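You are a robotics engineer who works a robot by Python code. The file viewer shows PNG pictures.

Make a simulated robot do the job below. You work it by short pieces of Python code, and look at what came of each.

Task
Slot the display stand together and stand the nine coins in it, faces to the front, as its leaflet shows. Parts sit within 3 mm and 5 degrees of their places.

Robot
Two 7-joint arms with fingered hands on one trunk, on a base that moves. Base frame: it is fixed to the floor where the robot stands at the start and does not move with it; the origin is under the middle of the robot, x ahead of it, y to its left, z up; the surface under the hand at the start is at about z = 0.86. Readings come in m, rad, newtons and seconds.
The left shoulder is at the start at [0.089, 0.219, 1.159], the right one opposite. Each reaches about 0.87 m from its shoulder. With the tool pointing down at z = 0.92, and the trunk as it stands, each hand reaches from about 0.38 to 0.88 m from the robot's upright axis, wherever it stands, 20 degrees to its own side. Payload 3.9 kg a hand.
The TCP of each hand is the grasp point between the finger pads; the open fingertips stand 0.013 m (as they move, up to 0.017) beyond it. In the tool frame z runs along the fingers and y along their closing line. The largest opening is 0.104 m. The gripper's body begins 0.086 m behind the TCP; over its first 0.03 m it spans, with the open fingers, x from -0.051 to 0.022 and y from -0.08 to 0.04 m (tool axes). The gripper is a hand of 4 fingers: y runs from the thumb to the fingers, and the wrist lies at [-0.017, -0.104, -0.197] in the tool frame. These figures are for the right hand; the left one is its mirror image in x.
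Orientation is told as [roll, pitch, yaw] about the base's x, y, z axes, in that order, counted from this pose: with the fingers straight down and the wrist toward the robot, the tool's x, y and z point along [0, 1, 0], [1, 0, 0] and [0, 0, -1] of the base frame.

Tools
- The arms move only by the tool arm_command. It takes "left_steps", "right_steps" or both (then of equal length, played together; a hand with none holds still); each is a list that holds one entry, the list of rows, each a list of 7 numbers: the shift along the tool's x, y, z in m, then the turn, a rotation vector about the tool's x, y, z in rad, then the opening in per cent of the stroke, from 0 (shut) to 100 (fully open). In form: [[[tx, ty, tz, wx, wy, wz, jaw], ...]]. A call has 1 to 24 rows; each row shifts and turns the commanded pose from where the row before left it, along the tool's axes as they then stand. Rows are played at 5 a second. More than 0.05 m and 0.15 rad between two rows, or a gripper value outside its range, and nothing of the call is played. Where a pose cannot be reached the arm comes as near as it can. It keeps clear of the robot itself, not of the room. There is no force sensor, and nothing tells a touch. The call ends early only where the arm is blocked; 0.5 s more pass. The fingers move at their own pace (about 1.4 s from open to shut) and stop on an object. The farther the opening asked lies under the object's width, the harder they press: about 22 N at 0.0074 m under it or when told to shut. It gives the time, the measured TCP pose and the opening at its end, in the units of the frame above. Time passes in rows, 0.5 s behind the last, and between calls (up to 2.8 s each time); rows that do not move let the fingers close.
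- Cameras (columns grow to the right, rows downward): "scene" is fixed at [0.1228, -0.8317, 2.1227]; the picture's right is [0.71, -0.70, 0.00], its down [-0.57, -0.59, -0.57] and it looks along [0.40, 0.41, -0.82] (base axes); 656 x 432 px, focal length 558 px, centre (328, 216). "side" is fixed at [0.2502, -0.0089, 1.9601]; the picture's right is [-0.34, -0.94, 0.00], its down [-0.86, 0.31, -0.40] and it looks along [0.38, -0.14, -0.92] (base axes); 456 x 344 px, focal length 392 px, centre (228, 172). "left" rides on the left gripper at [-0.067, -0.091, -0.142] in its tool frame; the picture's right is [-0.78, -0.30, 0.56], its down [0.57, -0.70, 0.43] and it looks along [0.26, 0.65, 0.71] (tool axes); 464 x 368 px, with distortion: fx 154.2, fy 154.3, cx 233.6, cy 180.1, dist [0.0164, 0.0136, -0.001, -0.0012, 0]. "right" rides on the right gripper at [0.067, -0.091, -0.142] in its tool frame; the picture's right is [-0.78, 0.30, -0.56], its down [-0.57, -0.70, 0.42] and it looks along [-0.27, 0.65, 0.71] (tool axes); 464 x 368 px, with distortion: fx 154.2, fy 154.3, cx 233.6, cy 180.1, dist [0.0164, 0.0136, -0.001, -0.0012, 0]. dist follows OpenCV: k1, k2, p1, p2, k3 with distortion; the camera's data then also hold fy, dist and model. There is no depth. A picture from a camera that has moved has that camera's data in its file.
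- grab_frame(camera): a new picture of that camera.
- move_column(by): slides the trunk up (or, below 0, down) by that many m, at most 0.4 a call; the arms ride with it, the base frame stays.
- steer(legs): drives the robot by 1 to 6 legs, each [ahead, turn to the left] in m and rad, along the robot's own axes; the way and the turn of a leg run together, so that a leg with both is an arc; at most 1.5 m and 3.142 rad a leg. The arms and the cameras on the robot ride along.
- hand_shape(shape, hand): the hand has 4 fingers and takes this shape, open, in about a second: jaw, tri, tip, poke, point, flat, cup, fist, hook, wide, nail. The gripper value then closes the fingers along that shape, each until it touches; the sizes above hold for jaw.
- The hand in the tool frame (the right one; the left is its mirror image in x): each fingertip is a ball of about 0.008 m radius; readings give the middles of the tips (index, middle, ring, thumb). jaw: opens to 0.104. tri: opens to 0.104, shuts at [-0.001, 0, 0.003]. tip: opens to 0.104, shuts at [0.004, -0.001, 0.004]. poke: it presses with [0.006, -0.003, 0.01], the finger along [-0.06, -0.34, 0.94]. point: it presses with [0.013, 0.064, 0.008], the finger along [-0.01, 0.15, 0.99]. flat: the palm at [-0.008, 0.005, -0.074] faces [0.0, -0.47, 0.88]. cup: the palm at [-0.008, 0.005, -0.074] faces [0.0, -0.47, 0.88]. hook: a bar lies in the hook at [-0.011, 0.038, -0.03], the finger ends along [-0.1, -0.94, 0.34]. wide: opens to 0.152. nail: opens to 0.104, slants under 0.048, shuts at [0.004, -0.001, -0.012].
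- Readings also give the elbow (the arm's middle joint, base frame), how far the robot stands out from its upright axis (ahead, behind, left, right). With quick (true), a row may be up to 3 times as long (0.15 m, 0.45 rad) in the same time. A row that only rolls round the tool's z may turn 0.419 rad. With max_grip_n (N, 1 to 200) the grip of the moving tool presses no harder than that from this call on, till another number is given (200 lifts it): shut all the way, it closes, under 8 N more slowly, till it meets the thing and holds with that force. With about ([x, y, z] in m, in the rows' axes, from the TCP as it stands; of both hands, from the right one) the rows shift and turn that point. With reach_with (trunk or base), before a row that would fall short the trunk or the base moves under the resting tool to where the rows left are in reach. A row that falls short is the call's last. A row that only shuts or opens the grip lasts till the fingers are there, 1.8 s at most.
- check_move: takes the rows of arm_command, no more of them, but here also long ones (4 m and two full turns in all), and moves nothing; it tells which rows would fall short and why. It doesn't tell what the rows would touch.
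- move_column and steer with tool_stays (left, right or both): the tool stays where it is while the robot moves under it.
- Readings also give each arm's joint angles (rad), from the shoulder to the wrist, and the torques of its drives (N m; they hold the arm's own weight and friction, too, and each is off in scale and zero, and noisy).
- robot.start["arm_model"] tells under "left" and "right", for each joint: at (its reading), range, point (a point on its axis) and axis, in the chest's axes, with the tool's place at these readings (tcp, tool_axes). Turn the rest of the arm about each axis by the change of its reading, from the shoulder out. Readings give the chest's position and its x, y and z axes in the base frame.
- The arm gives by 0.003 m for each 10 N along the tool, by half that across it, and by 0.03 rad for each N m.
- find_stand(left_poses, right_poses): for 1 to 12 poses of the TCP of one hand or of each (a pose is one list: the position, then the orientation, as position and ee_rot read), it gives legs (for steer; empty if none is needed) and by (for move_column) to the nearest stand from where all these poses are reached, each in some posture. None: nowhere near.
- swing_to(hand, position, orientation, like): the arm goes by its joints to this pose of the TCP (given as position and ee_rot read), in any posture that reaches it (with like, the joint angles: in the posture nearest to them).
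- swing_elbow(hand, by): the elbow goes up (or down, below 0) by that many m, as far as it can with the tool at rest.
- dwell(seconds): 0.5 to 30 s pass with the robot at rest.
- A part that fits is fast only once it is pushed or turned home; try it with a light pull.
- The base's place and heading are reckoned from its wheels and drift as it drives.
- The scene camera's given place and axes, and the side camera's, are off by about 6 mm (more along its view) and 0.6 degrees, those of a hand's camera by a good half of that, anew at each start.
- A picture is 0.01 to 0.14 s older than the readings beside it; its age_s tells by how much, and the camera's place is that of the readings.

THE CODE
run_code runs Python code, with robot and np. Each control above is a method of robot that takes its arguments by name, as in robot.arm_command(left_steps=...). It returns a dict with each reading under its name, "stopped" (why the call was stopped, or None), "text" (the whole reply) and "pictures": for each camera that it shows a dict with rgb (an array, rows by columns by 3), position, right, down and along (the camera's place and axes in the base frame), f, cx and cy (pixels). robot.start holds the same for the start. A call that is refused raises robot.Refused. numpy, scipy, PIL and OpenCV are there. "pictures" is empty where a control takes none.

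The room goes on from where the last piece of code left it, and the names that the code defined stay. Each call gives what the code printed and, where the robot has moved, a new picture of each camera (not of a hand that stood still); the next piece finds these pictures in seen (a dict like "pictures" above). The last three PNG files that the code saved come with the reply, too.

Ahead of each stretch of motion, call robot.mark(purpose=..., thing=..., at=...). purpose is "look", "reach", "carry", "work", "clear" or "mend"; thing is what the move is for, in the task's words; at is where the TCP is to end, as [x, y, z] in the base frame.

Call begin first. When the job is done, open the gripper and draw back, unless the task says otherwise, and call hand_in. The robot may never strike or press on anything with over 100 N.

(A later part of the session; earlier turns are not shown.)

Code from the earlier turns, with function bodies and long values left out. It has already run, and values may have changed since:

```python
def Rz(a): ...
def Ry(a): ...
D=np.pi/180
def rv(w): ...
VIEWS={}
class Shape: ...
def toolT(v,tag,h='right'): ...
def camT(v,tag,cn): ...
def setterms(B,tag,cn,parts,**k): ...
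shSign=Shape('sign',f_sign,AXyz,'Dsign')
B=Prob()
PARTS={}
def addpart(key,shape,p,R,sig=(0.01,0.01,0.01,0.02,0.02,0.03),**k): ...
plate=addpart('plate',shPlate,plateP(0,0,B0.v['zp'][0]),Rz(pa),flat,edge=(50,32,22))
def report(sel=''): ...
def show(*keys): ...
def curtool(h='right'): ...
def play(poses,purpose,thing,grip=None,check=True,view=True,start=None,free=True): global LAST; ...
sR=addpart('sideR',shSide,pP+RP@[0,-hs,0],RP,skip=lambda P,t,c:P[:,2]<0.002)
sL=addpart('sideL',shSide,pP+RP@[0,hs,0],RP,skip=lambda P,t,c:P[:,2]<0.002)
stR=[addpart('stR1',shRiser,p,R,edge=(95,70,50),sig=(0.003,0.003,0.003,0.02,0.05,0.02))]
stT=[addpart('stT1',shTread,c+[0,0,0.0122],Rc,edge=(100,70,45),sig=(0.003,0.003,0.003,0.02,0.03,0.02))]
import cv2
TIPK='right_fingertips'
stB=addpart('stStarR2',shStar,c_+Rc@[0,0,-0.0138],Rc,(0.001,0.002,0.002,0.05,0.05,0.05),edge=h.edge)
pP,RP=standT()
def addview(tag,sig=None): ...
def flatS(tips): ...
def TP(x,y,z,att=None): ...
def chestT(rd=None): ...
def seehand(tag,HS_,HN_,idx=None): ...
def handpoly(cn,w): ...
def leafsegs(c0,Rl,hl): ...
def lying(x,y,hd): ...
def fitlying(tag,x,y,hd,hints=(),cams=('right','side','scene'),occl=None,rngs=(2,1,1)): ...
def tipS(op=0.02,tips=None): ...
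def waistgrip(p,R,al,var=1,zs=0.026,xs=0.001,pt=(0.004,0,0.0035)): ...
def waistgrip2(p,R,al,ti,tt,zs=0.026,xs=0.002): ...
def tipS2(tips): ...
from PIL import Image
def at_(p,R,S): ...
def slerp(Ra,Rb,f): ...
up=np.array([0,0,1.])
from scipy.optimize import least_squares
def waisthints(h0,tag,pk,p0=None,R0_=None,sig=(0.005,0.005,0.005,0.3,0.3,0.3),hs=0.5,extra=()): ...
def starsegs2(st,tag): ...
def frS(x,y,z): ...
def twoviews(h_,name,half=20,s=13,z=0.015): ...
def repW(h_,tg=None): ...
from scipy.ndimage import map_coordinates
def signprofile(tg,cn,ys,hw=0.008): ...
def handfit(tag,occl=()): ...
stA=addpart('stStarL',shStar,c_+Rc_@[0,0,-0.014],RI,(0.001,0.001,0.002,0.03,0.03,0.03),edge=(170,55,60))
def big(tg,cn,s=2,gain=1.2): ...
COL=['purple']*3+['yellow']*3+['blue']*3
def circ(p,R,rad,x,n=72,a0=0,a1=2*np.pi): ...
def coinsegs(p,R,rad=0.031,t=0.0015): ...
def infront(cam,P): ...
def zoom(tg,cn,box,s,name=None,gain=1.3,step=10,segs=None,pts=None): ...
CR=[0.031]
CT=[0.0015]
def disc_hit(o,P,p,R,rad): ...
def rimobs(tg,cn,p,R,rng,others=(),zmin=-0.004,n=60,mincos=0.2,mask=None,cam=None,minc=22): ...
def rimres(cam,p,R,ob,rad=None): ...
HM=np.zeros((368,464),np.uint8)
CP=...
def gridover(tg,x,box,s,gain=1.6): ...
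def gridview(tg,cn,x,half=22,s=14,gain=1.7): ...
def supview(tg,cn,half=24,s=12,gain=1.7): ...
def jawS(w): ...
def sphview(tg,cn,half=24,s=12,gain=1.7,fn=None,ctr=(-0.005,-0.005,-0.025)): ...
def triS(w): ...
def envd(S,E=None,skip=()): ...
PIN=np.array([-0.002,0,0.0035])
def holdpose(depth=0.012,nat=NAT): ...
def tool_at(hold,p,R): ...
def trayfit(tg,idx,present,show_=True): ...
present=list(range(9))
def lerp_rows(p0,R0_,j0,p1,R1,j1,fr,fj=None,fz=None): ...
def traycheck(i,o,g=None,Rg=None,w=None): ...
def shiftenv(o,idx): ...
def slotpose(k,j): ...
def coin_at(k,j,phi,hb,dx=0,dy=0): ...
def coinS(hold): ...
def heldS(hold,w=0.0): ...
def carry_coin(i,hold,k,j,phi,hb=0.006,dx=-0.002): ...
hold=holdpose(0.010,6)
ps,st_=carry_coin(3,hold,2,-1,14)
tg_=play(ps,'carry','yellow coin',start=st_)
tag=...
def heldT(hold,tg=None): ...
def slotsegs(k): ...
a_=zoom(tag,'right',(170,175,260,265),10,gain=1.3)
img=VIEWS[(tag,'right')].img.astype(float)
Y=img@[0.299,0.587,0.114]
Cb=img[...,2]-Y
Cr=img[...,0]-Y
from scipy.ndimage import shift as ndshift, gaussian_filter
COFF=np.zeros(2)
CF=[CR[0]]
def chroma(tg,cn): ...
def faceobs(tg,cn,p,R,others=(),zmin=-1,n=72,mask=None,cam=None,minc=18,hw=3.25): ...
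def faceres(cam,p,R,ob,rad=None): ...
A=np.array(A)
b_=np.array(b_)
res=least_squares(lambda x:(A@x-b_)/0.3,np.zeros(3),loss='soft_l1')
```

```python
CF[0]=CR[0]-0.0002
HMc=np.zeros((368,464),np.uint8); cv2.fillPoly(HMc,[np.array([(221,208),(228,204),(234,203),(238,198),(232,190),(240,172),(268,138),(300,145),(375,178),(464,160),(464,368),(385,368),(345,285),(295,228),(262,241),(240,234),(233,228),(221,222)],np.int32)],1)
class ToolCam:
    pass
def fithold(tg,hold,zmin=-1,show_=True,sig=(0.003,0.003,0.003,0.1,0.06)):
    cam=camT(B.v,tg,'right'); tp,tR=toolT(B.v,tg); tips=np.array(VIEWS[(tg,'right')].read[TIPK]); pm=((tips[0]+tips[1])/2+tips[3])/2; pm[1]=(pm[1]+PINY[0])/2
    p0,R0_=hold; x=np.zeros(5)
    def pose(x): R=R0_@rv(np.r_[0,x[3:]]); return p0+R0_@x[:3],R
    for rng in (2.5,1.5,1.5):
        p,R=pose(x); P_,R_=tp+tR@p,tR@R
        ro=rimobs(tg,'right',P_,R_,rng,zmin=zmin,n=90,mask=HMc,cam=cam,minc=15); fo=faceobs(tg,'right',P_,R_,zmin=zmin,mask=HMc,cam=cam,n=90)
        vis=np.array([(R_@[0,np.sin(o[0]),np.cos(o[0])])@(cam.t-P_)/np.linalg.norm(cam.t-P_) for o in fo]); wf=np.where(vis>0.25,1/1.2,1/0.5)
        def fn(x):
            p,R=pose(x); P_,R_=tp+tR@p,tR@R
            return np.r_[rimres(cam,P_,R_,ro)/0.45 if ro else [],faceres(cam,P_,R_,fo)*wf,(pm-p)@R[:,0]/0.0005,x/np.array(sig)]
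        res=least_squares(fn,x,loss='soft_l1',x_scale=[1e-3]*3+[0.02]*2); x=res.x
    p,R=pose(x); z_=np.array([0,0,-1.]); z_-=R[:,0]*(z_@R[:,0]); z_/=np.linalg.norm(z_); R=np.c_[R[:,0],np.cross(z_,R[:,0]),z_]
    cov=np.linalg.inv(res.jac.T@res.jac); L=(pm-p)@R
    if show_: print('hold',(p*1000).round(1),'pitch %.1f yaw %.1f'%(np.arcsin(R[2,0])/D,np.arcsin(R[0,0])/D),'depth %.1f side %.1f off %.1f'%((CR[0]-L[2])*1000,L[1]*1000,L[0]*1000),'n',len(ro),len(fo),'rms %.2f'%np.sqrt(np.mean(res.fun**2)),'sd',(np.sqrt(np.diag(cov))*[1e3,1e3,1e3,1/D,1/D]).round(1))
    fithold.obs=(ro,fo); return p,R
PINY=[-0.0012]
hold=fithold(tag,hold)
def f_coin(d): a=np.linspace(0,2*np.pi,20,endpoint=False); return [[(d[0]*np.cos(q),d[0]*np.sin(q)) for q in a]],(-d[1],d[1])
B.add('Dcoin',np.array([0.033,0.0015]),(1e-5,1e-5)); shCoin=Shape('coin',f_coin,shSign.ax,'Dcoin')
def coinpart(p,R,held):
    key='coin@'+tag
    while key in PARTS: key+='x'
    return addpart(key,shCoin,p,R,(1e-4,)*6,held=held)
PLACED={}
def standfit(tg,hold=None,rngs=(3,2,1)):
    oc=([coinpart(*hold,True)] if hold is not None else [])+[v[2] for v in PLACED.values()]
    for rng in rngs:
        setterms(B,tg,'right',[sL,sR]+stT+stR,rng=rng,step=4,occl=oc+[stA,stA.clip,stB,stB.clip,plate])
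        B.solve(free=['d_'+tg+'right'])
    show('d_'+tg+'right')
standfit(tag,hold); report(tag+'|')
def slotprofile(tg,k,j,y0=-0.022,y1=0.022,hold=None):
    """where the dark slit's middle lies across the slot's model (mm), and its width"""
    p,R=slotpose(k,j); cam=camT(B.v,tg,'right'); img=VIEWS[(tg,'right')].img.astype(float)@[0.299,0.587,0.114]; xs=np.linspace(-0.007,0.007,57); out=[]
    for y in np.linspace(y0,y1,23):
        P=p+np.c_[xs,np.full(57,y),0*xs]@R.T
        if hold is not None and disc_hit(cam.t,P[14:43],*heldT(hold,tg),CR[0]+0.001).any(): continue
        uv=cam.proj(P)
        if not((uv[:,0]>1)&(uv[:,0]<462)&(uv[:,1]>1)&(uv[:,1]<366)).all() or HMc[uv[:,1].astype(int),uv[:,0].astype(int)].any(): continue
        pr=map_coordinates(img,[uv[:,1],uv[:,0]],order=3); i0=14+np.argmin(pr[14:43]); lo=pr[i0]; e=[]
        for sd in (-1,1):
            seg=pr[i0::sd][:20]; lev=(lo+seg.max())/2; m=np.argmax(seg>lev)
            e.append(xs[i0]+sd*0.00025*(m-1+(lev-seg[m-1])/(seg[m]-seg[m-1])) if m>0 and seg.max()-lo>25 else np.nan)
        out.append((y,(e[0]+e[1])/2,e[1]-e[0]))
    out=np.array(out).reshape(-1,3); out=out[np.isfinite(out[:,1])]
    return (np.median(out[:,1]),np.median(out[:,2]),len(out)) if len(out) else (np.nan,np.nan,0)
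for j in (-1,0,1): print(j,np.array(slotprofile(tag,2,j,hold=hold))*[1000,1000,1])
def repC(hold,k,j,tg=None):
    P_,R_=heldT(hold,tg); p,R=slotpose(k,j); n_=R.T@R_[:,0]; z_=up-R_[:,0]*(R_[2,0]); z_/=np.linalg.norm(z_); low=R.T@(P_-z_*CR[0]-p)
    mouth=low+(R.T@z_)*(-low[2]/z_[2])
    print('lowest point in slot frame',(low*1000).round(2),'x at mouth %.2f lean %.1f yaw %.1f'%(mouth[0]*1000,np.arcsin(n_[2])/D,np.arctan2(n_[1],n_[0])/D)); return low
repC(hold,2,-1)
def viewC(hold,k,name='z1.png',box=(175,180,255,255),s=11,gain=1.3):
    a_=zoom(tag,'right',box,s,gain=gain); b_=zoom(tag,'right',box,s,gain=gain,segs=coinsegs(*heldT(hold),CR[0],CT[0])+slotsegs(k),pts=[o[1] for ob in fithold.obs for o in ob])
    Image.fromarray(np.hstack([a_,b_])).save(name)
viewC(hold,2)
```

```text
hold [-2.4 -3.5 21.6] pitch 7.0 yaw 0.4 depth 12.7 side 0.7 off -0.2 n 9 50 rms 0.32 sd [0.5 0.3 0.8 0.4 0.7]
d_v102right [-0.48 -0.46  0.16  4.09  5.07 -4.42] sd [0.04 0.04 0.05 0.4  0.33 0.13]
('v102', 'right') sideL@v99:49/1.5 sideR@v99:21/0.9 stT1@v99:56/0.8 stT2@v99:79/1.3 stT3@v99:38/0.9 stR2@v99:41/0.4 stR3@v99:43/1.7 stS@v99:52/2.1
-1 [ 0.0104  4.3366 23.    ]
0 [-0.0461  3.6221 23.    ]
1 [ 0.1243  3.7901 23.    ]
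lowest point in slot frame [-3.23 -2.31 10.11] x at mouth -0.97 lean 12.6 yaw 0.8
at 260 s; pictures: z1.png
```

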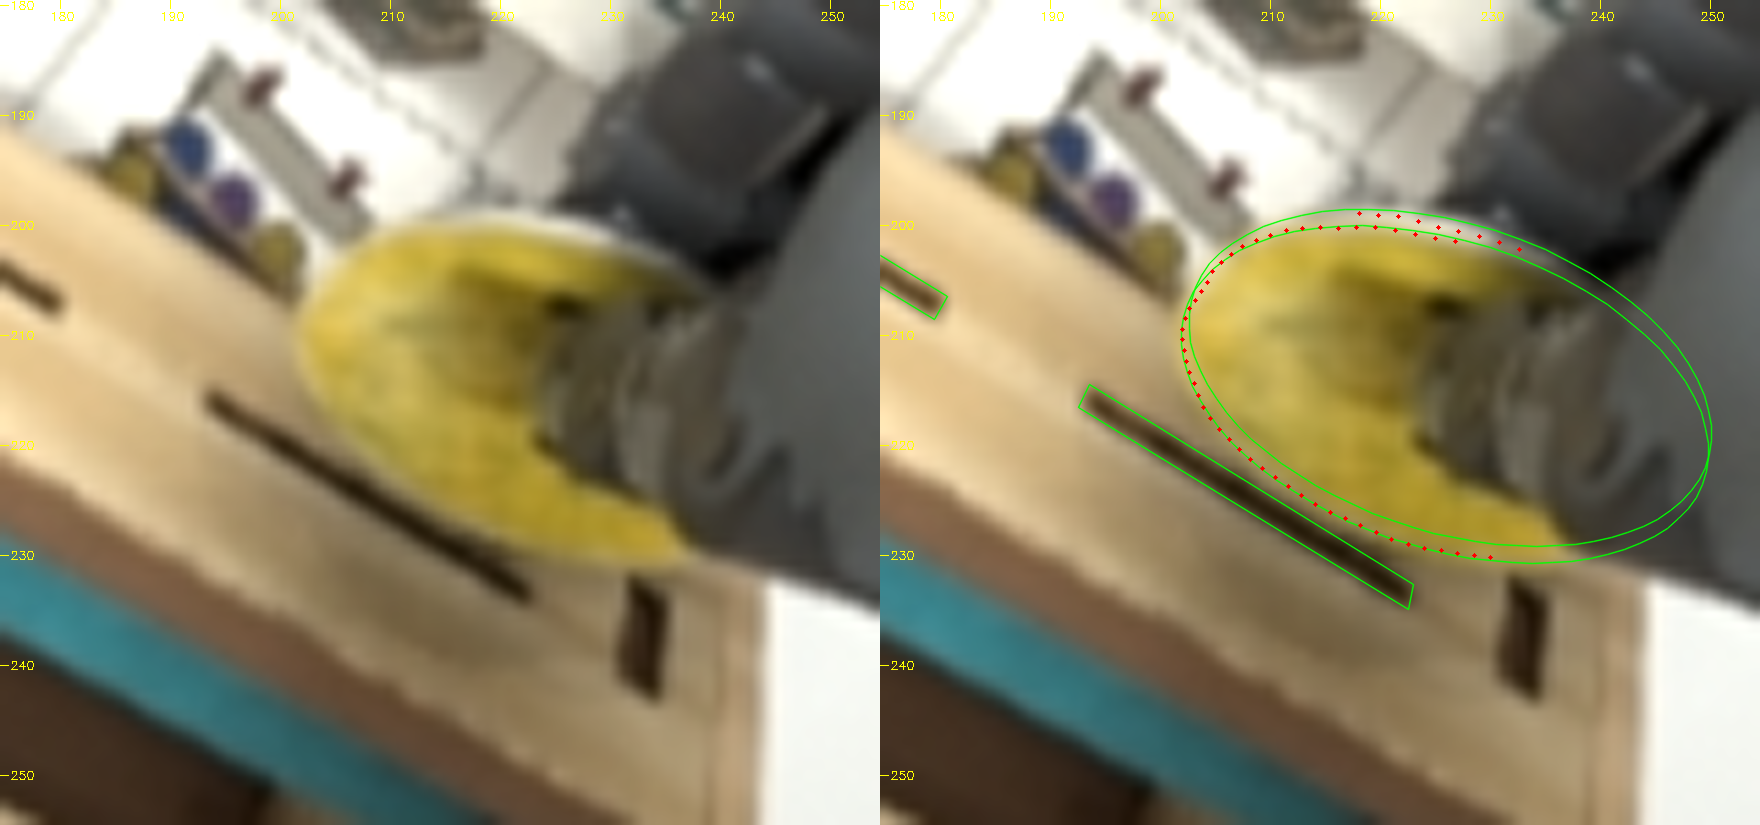

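```python
def trayhold(tg,i,pres):
    """the pinched coin still stands in its holder: its centre is known from the row, only its lean is free"""
    o=trayfit(tg,[j for j in pres if abs(j-i)<=3 and j!=i],list(pres)+[i]); cam=camT(B.v,tg,'right'); tp,tR=toolT(B.v,tg); p0,R0_=CP[i][0]+o,CP[i][1]; x=np.zeros(5)
    def pose(x): return p0+R0_@x[:3],R0_@rv(np.r_[0,x[3:]])
    for it in range(2):
        ro=rimobs(tg,'right',*pose(x),2,n=90,mask=HMc,cam=cam,minc=12)
        res=least_squares(lambda x:np.r_[rimres(cam,*pose(x),ro)/0.4,x/[0.0006,0.0004,0.0002,0.025,0.01]],x,loss='soft_l1',x_scale=[1e-3]*3+[0.02]*2); x=res.x
    p,R=pose(x); p,R=tR.T@(p-tp),tR.T@R; tips=np.array(VIEWS[(tg,'right')].read[TIPK]); pm=((tips[0]+tips[1])/2+tips[3])/2; L=(PIN-p)@R
    print('in tray: hold',(p*1000).round(1),'pitch %.1f yaw %.1f'%(np.arcsin(R[2,0])/D,np.arcsin(R[0,0])/D),'PIN in coin: depth %.1f side %.1f off %.1f'%((CR[0]-L[2])*1000,L[1]*1000,L[0]*1000),'tips mid',(pm*1000).round(1),'n',len(ro),'moved',(x*[1e3,1e3,1e3,1/D,1/D]).round(1)); return p,R
h101=trayhold('v101',3,present)
h101f=fithold('v101',h101,zmin=0.002)
L=(PIN-hold[0])@hold[1]; print('hover fit: PIN in coin',(L*1000).round(1),CR[0]-L[2])
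for tg in ('v101','v102'):
    cam=camT(B.v,tg,'right'); 
    for hh,n_ in ((h101,'tray'),(hold,'hover')):
        P_,R_=heldT(hh,tg); ro=rimobs(tg,'right',P_,R_,2,n=90,mask=HMc,cam=cam,minc=12); fo=faceobs(tg,'right',P_,R_,zmin=0.002 if tg=='v101' else -1,mask=HMc,cam=cam,n=36)
        print(tg,n_,'rim',[(round(o[0]/D),round(r_,1)) for o,r_ in zip(ro,rimres(cam,P_,R_,ro).tolist())][::2],'\n    face',[(round(o[0]/D),round(r_,1)) for o,r_ in zip(fo,faceres(cam,P_,R_,fo).tolist())])
```

```text
coins seen shifted (u,v,z) mm [3.8  0.57 1.17] n {0: 23, 1: 23, 2: 10, 4: 4, 5: 4, 6: 10} rms 0.59
in tray: hold [-1.6 -3.  23.7] pitch 8.0 yaw 0.2 PIN in coin: depth 11.1 side -0.4 off 0.1 tips mid [-0.9 -1.6  2.9] n 19 moved [-0.  -0.  -0.  -0.7 -0.2]
hold [-1.7 -3.6 22.2] pitch 6.6 yaw -1.2 depth 12.1 side 0.9 off -0.1 n 17 14 rms 0.29 sd [1.4 1.1 1.7 4.1 2.5]
hover fit: PIN in coin [ 1.2  0.4 18.4] 0.013195928545214928
v101 tray rim [(16, -0.4), (24, -0.1), (32, -0.0), (40, 0.0), (48, 0.1), (56, 0.1), (64, 0.2), (72, 0.1), (80, -0.0), (88, -0.7)] 
    face [(30, -0.1), (40, 0.7), (50, 0.5), (60, 0.4), (70, 0.3), (80, 0.3)]
v101 hover rim [(20, -0.5), (28, 0.0), (36, 0.2), (44, 0.3), (52, 0.4), (60, 0.5), (68, 0.7), (76, 0.7), (84, 0.6)] 
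    face [(40, 0.4), (50, 0.0), (60, -0.1), (70, -0.3), (80, -0.5)]
v102 tray rim [(16, -0.0), (24, -0.1), (32, -0.3), (40, 0.0), (48, 0.0)] 
    face [(-180, 0.7), (-170, 0.5), (-160, 0.5), (-150, 0.1), (-140, 0.3), (-130, 0.3), (30, 0.3), (40, 0.4), (50, 0.4), (60, 0.2), (70, 0.2), (80, 0.4), (90, 0.9), (100, 1.5), (110, 1.1), (120, 1.0), (130, 1.0), (140, 0.9), (150, 0.4), (160, 0.5), (170, 0.6)]
v102 hover rim [(20, -0.1), (28, -0.1), (36, -0.2), (44, 0.2), (52, 0.3)] 
    face [(-180, 0.0), (-170, -0.0), (-160, -0.0), (-150, -0.1), (-140, 0.1), (40, 0.3), (50, -0.0), (60, -0.1), (70, -0.4), (80, -0.3), (90, -0.1), (100, 0.4), (110, 0.1), (120, -0.0), (130, 0.0), (140, 0.0), (150, -0.2), (160, -0.1), (170, 0.0)]
at 260 s; pictures: none, as the robot has not moved
```

```python
def fithold(tg,hold,ref,zmin=-1,show_=True,sig=(0.0004,0.001,0.0007),rf=(0.0005,0.0005)):
    """ref: where the pinch point lay in the coin when it was taken"""
    cam=camT(B.v,tg,'right'); tp,tR=toolT(B.v,tg); p0,R0_=hold; x=np.zeros(6)
    def pose(x): R=R0_@rv(np.r_[0,x[3:5]]); return p0+R0_@x[:3],R
    for rng in (2.5,1.5,1.5):
        p,R=pose(x); P_,R_=tp+tR@p,tR@R
        ro=rimobs(tg,'right',P_,R_,rng,zmin=zmin,n=90,mask=HMc,cam=cam,minc=15); fo=faceobs(tg,'right',P_,R_,zmin=zmin,mask=HMc,cam=cam,n=90)
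        vis=np.array([(R_@[0,np.sin(o[0]),np.cos(o[0])])@(cam.t-P_)/np.linalg.norm(cam.t-P_) for o in fo]); wf=np.where(vis>0.25,1/2.0,1/0.7)
        def fn(x):
            p,R=pose(x); P_,R_=tp+tR@p,tR@R
            return np.r_[rimres(cam,P_,R_,ro)/0.5 if ro else [],faceres(cam,P_,R_,fo,CR[0]-rf[0]+x[5])*wf,((PIN-p)@R-ref)/np.array(sig),x[3:]/[0.2,0.04,rf[1]]]
        res=least_squares(fn,x,loss='soft_l1',x_scale=[1e-3]*3+[0.02]*2+[1e-3]); x=res.x
    p,R=pose(x); z_=np.array([0,0,-1.]); z_-=R[:,0]*(z_@R[:,0]); z_/=np.linalg.norm(z_); R=np.c_[R[:,0],np.cross(z_,R[:,0]),z_]
    cov=np.linalg.inv(res.jac.T@res.jac); L=(PIN-p)@R
    if show_: print('hold',(p*1000).round(1),'pitch %.1f yaw %.1f'%(np.arcsin(R[2,0])/D,np.arcsin(R[0,0])/D),'depth %.1f side %.1f off %.1f border %.2f'%((CR[0]-L[2])*1000,L[1]*1000,L[0]*1000,(rf[0]-x[5])*1000),'n',len(ro),len(fo),'rms %.2f'%np.sqrt(np.mean(res.fun**2)),'sd',(np.sqrt(np.diag(cov))*[1e3,1e3,1e3,1/D,1/D,1e3]).round(1))
    fithold.obs=(ro,fo); return p,R
ref=(PIN-h101[0])@h101[1]
for rf in ((0.0,0.0001),(0.0005,0.0005),(0.001,0.0001)):
    hh=fithold(tag,h101,ref,rf=rf); repC(hh,2,-1)
hold=fithold(tag,h101,ref)
P_,R_=heldT(hold); uv=camT(B.v,tag,'side').proj(P_).astype(int)
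Image.fromarray(np.hstack([zoom(tag,'side',(uv[0]-20,uv[1]-18,uv[0]+20,uv[1]+18),20,segs=sg_) for sg_ in (None,coinsegs(P_,R_,CR[0],CT[0])+slotsegs(2))])).save('z1.png')
zoom('v88','right',(10,0,200,140),9,'z2.png',gain=1.2)
```

```text
hold [-2.9 -2.5 23.4] pitch 7.1 yaw 0.0 depth 11.5 side 0.9 off 0.0 border 0.02 n 9 50 rms 0.28 sd [0.3 0.3 0.6 0.5 0.9 0.1]
lowest point in slot frame [-1.77 -2.82  8.7 ] x at mouth 0.16 lean 12.5 yaw 0.4
hold [-2.3 -2.8 23.6] pitch 7.5 yaw -0.2 depth 11.2 side 0.3 off 0.1 border 0.77 n 9 50 rms 0.22 sd [0.3 0.4 0.5 0.5 0.8 0.5]
lowest point in slot frame [-2.12 -2.3   8.36] x at mouth -0.31 lean 12.2 yaw 0.2
hold [-2.1 -2.8 23.7] pitch 7.6 yaw -0.2 depth 11.2 side 0.2 off 0.1 border 1.00 n 9 50 rms 0.20 sd [0.3 0.3 0.5 0.5 0.8 0.1]
lowest point in slot frame [-2.23 -2.14  8.25] x at mouth -0.47 lean 12.1 yaw 0.2
hold [-2.3 -2.8 23.6] pitch 7.5 yaw -0.2 depth 11.2 side 0.3 off 0.1 border 0.77 n 9 50 rms 0.22 sd [0.3 0.4 0.5 0.5 0.8 0.5]
at 260 s; pictures: z1.png, z2.png
```

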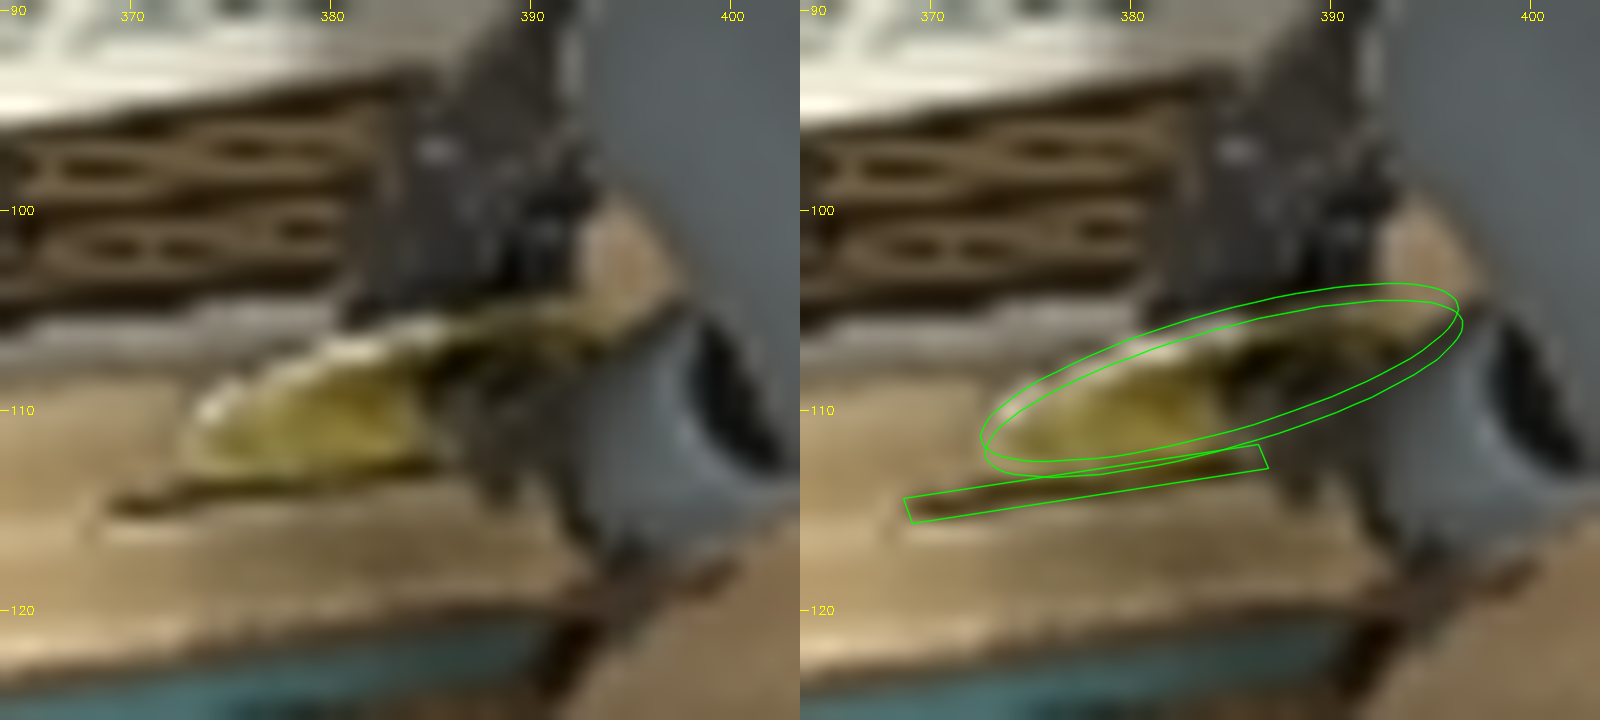

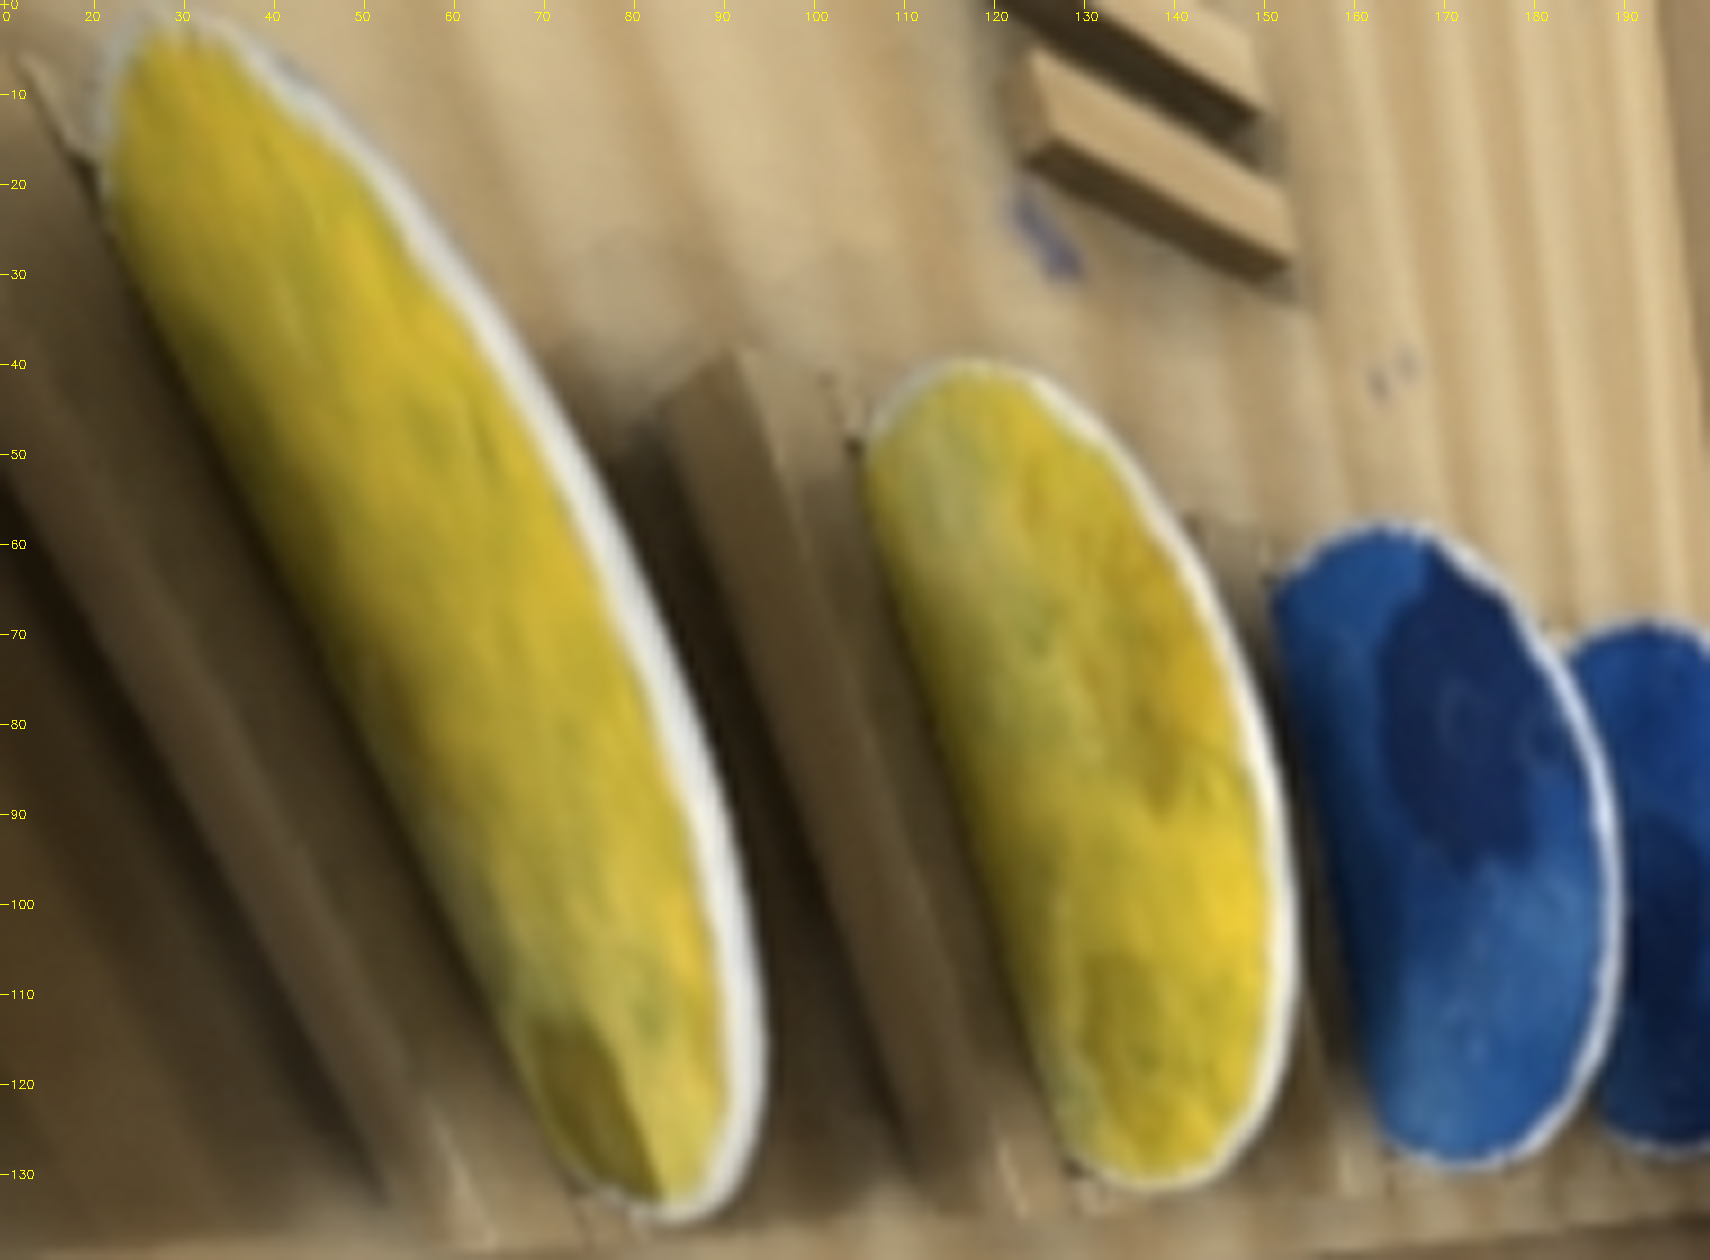

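```python
def tool_to_low(hold,k,j,hb,dx=0,dy=0,theta_R=None):
    """tool pose, with the coin's yaw put right and its lean kept, that has the coin's lowest point hb over the slot's middle"""
    P_,R_=heldT(hold); p,R=slotpose(k,j); phi=np.arcsin((R.T@R_[:,0])[2])/D; tp,tR=curtool(); n_=R.T@R_[:,0]; Q=Rz(-np.arctan2(n_[1],n_[0])); Rg=Q@tR
    Pc,Rc=coin_at(k,j,phi,hb,dx,dy); return Pc-Rg@hold[0],Rg
tp,tR=curtool(); g,Rg=tool_to_low(hold,2,-1,0.0012,dx=-0.0001)
print((RP.T@(g-tp)*1000).round(2))
ps=lerp_rows(tp,tR,0,g,Rg,0,[0.6,1,1],fz=[0.45,0.85,1])
tg_=play(ps,'carry','yellow coin')
if tg_: tag=tg_
hold=fithold(tag,hold,ref,rf=(0.0008,0.0003)); standfit(tag,hold); repC(hold,2,-1)
for j in (-1,0,1): print(j,np.array(slotprofile(tag,2,j,hold=hold))*[1000,1000,1])
viewC(hold,2)
```

```text
[ 2.03  2.34 -7.16]
t 261.5 stopped None pos [0.671, -0.6056, 1.0435] rpy [ -0.2 -19.9  -9.5] w 0.0 
 q [-0.271, 1.379, 0.213, 1.756, 0.904, -0.649, 0.588] elbow [0.156, -0.5689, 1.1727] chest z 1.2263 
 tau [7.12, 9.55, 11.88, 1.46, -1.41, 0.58, 0.0] 
 tips [[0.0068, 0.0053, 0.0039], [-0.0111, 0.0048, 0.0033], [-0.0301, -0.0044, -0.0647], [-0.0012, -0.008, 0.0021]]
["right joints allow a turn about the tool's z of: [2.793, -2.094]"]
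v103 3 rows; off goal mm [ 1.22  2.23 -0.34] deg [-0.35 -0.14 -0.01]
hold [-2.2 -2.6 23.6] pitch 6.9 yaw -0.2 depth 11.3 side 0.2 off 0.1 border 0.84 n 9 50 rms 0.31 sd [0.3 0.3 0.5 0.5 0.8 0.3]
d_v103right [-1.35  0.2  -0.66  4.71  5.93 -4.09] sd [0.04 0.04 0.04 0.38 0.32 0.13]
lowest point in slot frame [0.15 0.41 0.72] x at mouth 0.31 lean 12.7 yaw 0.1
-1 [0.0138 4.1524 6.    ]
0 [-0.0298  3.6537 23.    ]
1 [ 0.1514  3.7694 23.    ]
at 261 s; pictures: scene, right, side, z1.png
```

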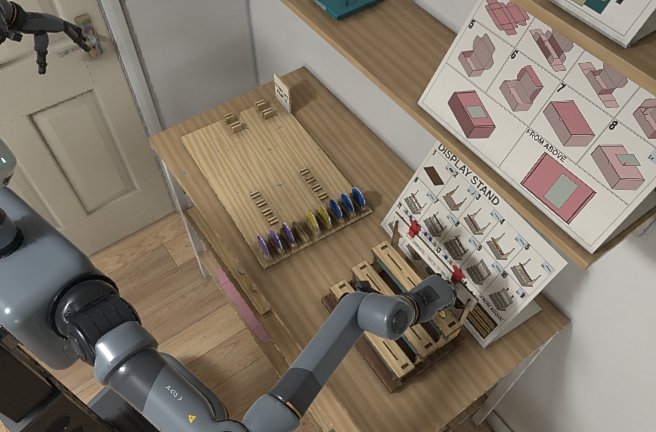

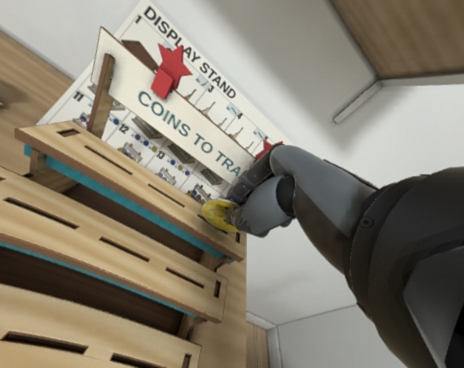

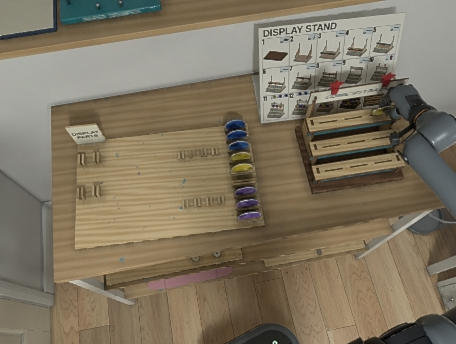

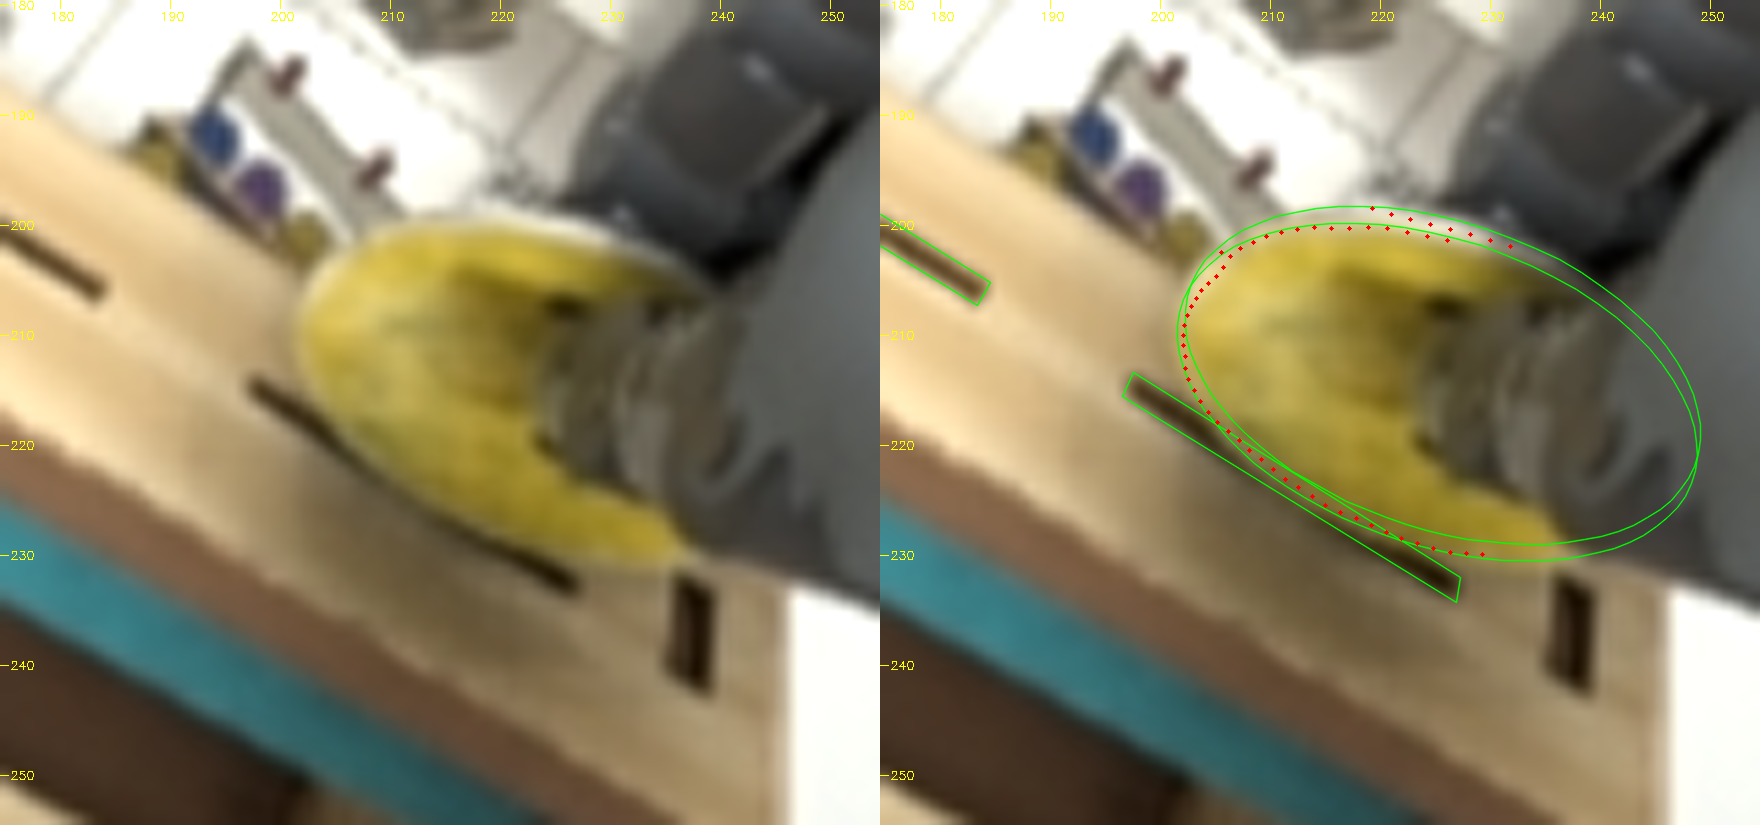

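```python
def pinch_in(hold,k,j,h,phi,Rg,dx=0,dy=0):
    """tool pose (orientation Rg) with the pinch where the coin is h deep in the slot and leans phi"""
    p,R=slotpose(k,j); L=(PIN-hold[0])@hold[1]; Rc=R@Ry(-phi*D); Pc=p+R@[dx,dy,-h/2]+Rc[:,2]*(CR[0]-h/2)
    side=Rg@hold[1]@[0,L[1],L[2]]; lat=side@R[:,1]; return Pc+Rc@[L[0],lat,np.sqrt(L[1]**2+L[2]**2-lat**2)]-Rg@PIN,Rg
tp,tR=curtool()
ps=[(*pinch_in(hold,2,-1,h_,ph,tR,dx=dx),0) for h_,ph,dx in ((0.0015,12.7,0.0),(0.004,12.3,0),(0.005,11.5,0))]
for q in ps: print((RP.T@(q[0]-tp)*1000).round(2))
tg_=play(ps,'carry','yellow coin')
if tg_: tag=tg_
standfit(tag,hold); repC(hold,2,-1)
hh=fithold(tag,hold,ref,rf=(0.0008,0.0003),zmin=-0.022); repC(hh,2,-1)
viewC(hh,2)
```

```text
[ 0.05 -0.4  -2.19]
[ 0.66 -0.4  -4.59]
[ 1.45 -0.4  -5.43]
t 262.3 stopped None pos [0.6712, -0.6044, 1.0418] rpy [ -0.1 -20.1  -9.5] w 0.0 
 q [-0.262, 1.374, 0.202, 1.752, 0.894, -0.644, 0.59] elbow [0.1556, -0.57, 1.1692] chest z 1.2253 
 tau [5.39, 8.57, 8.55, 0.71, -0.76, 0.06, -0.09] 
 tips [[0.0068, 0.0053, 0.0039], [-0.0106, 0.0055, 0.0044], [-0.0301, -0.0044, -0.0647], [0.0003, -0.0084, 0.0022]]
["right joints allow a turn about the tool's z of: [2.793, -0.175]"]
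v104 3 rows; off goal mm [0.86 3.78 4.02] deg [-0.29 -0.39 -0.01]
d_v104right [-1.42 -0.55 -1.11  2.35  3.06 -2.78] sd [0.03 0.04 0.04 0.37 0.32 0.13]
lowest point in slot frame [ 0.21  1.68 -0.7 ] x at mouth 0.05 lean 13.1 yaw 0.2
hold [-1.8 -2.6 23.6] pitch 7.2 yaw -0.4 depth 11.3 side -0.2 off 0.1 border 0.85 n 11 28 rms 0.25 sd [0.5 0.4 0.5 1.  1.1 0.3]
lowest point in slot frame [ 0.04  2.06 -0.69] x at mouth -0.11 lean 12.8 yaw -0.1
at 262 s; pictures: scene, side, z1.png
```

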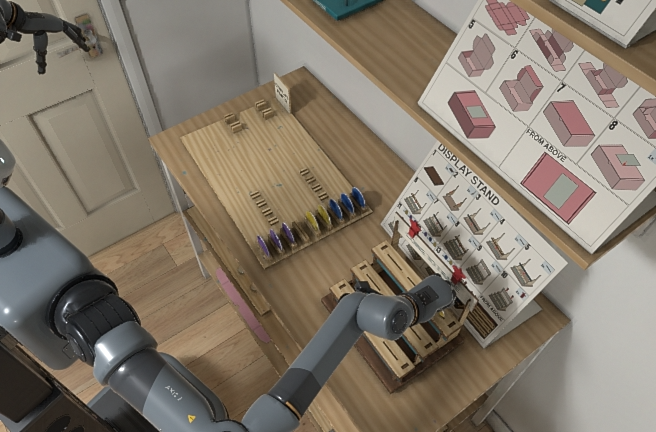

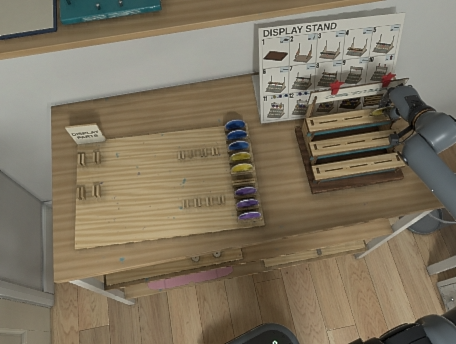

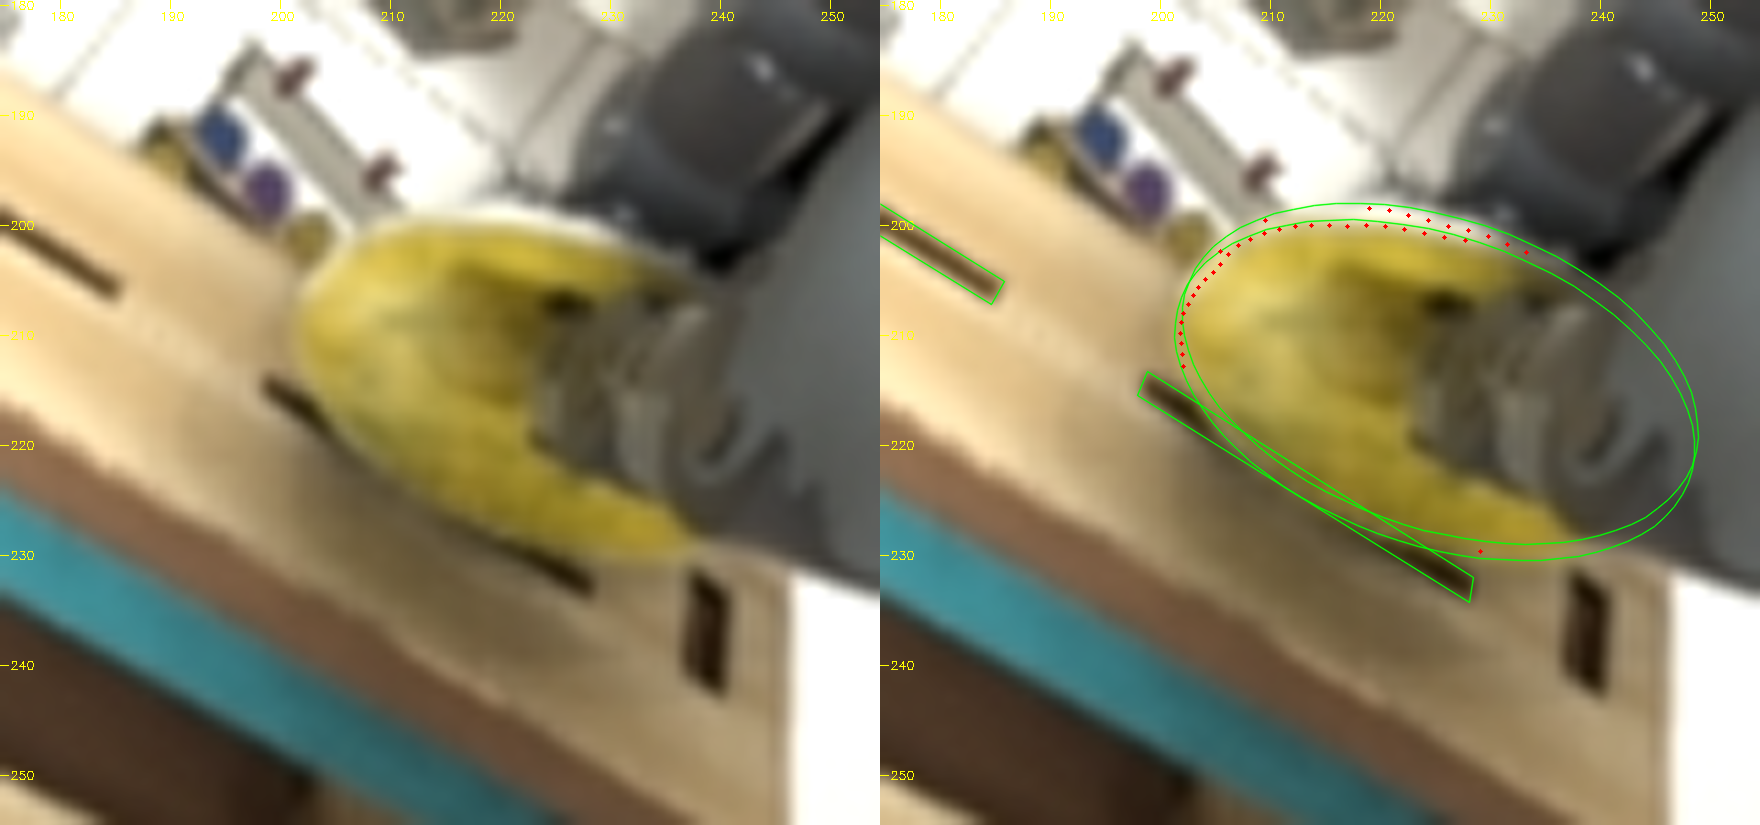

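```python
def rectify(tg,k,j,xs,ys,ch=None):
    p,R=slotpose(k,j); cam=camT(B.v,tg,'right'); img=VIEWS[(tg,'right')].img.astype(float); X,Yy=np.meshgrid(xs,ys,indexing='ij')
    uv=cam.proj(p+np.c_[X.ravel(),Yy.ravel(),0*X.ravel()]@R.T)
    return np.stack([map_coordinates(img[...,c_i],[uv[:,1],uv[:,0]],order=3).reshape(X.shape) for c_i in range(3)],2)
xs=np.arange(0.012,-0.0081,-0.0001); ys=np.arange(0.034,-0.0341,-0.0001)
ims=[np.clip(rectify(t_,2,-1,xs,ys)*1.6,0,255).astype(np.uint8) for t_ in ('v102','v103','v104')]
im=np.vstack(ims); im=cv2.resize(im,None,fx=2,fy=2)
for k_ in range(3):
    for xx in (0.0016,-0.0016): yy=int((k_*len(xs)+(0.012-xx)/0.0001)*2); im[yy,::6]=(0,255,0)
Image.fromarray(im).save('z1.png')
xs=np.arange(-0.005,0.0061,0.001)
print(xs*1000)
for t_ in ('v102','v103','v104'):
    print(t_)
    for y in (0.022,0.016,0.01,0.005,0,-0.005,-0.01,-0.016,-0.022):
        print('  ',y,(rectify(t_,2,-1,xs,np.linspace(y-0.002,y+0.002,5)).mean(1)@[0.299,0.587,0.114]).round(0).astype(int).tolist())
cam=camT(B.v,tag,'right'); p,R=slotpose(2,-1); print('camera in slot frame',(R.T@(cam.t-p)).round(3))
```

```text
[-5. -4. -3. -2. -1.  0.  1.  2.  3.  4.  5.  6.]
v102
   0.022 [133, 133, 120, 90, 60, 52, 68, 93, 113, 122, 124, 123]
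   0.016 [120, 119, 107, 80, 52, 41, 54, 78, 98, 108, 110, 110]
   0.01 [108, 107, 95, 70, 44, 35, 49, 73, 91, 99, 101, 102]
   0.005 [100, 99, 86, 62, 37, 30, 43, 63, 80, 92, 102, 111]
   0 [92, 89, 77, 56, 34, 26, 37, 58, 78, 94, 106, 113]
   -0.005 [91, 87, 75, 54, 33, 26, 36, 56, 77, 93, 104, 108]
   -0.01 [93, 89, 75, 53, 32, 25, 35, 53, 71, 87, 99, 105]
   -0.016 [94, 93, 83, 60, 36, 25, 29, 40, 52, 69, 89, 102]
   -0.022 [88, 86, 75, 55, 33, 23, 31, 46, 56, 61, 68, 82]
v103
   0.022 [124, 126, 116, 89, 56, 42, 52, 77, 97, 108, 112, 114]
   0.016 [96, 94, 84, 63, 43, 38, 51, 73, 93, 108, 116, 119]
   0.01 [76, 72, 62, 52, 56, 73, 89, 93, 92, 93, 97, 106]
   0.005 [68, 65, 60, 61, 70, 81, 88, 89, 90, 91, 94, 100]
   0 [66, 62, 60, 63, 73, 81, 85, 87, 90, 94, 98, 101]
   -0.005 [60, 55, 51, 53, 64, 77, 84, 86, 87, 89, 93, 98]
   -0.01 [64, 57, 48, 43, 53, 71, 81, 82, 84, 87, 89, 91]
   -0.016 [78, 74, 62, 44, 34, 42, 61, 76, 82, 84, 87, 90]
   -0.022 [90, 84, 70, 49, 28, 23, 36, 59, 76, 85, 87, 89]
v104
   0.022 [112, 113, 105, 81, 51, 36, 47, 71, 95, 110, 118, 123]
   0.016 [77, 74, 67, 58, 56, 66, 82, 95, 103, 108, 112, 116]
   0.01 [65, 63, 64, 70, 81, 89, 91, 89, 88, 91, 98, 107]
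   0.005 [64, 64, 67, 72, 77, 81, 85, 88, 90, 93, 96, 98]
   0 [64, 64, 67, 72, 77, 81, 83, 84, 87, 91, 95, 98]
   -0.005 [60, 56, 56, 62, 73, 81, 86, 89, 91, 93, 94, 97]
   -0.01 [67, 59, 52, 51, 61, 75, 81, 82, 83, 85, 88, 91]
   -0.016 [76, 72, 61, 46, 37, 43, 58, 72, 80, 84, 87, 89]
   -0.022 [94, 90, 75, 53, 32, 25, 36, 53, 68, 78, 84, 88]
camera in slot frame [-0.153  0.073  0.157]
at 262 s; pictures: z1.png
```

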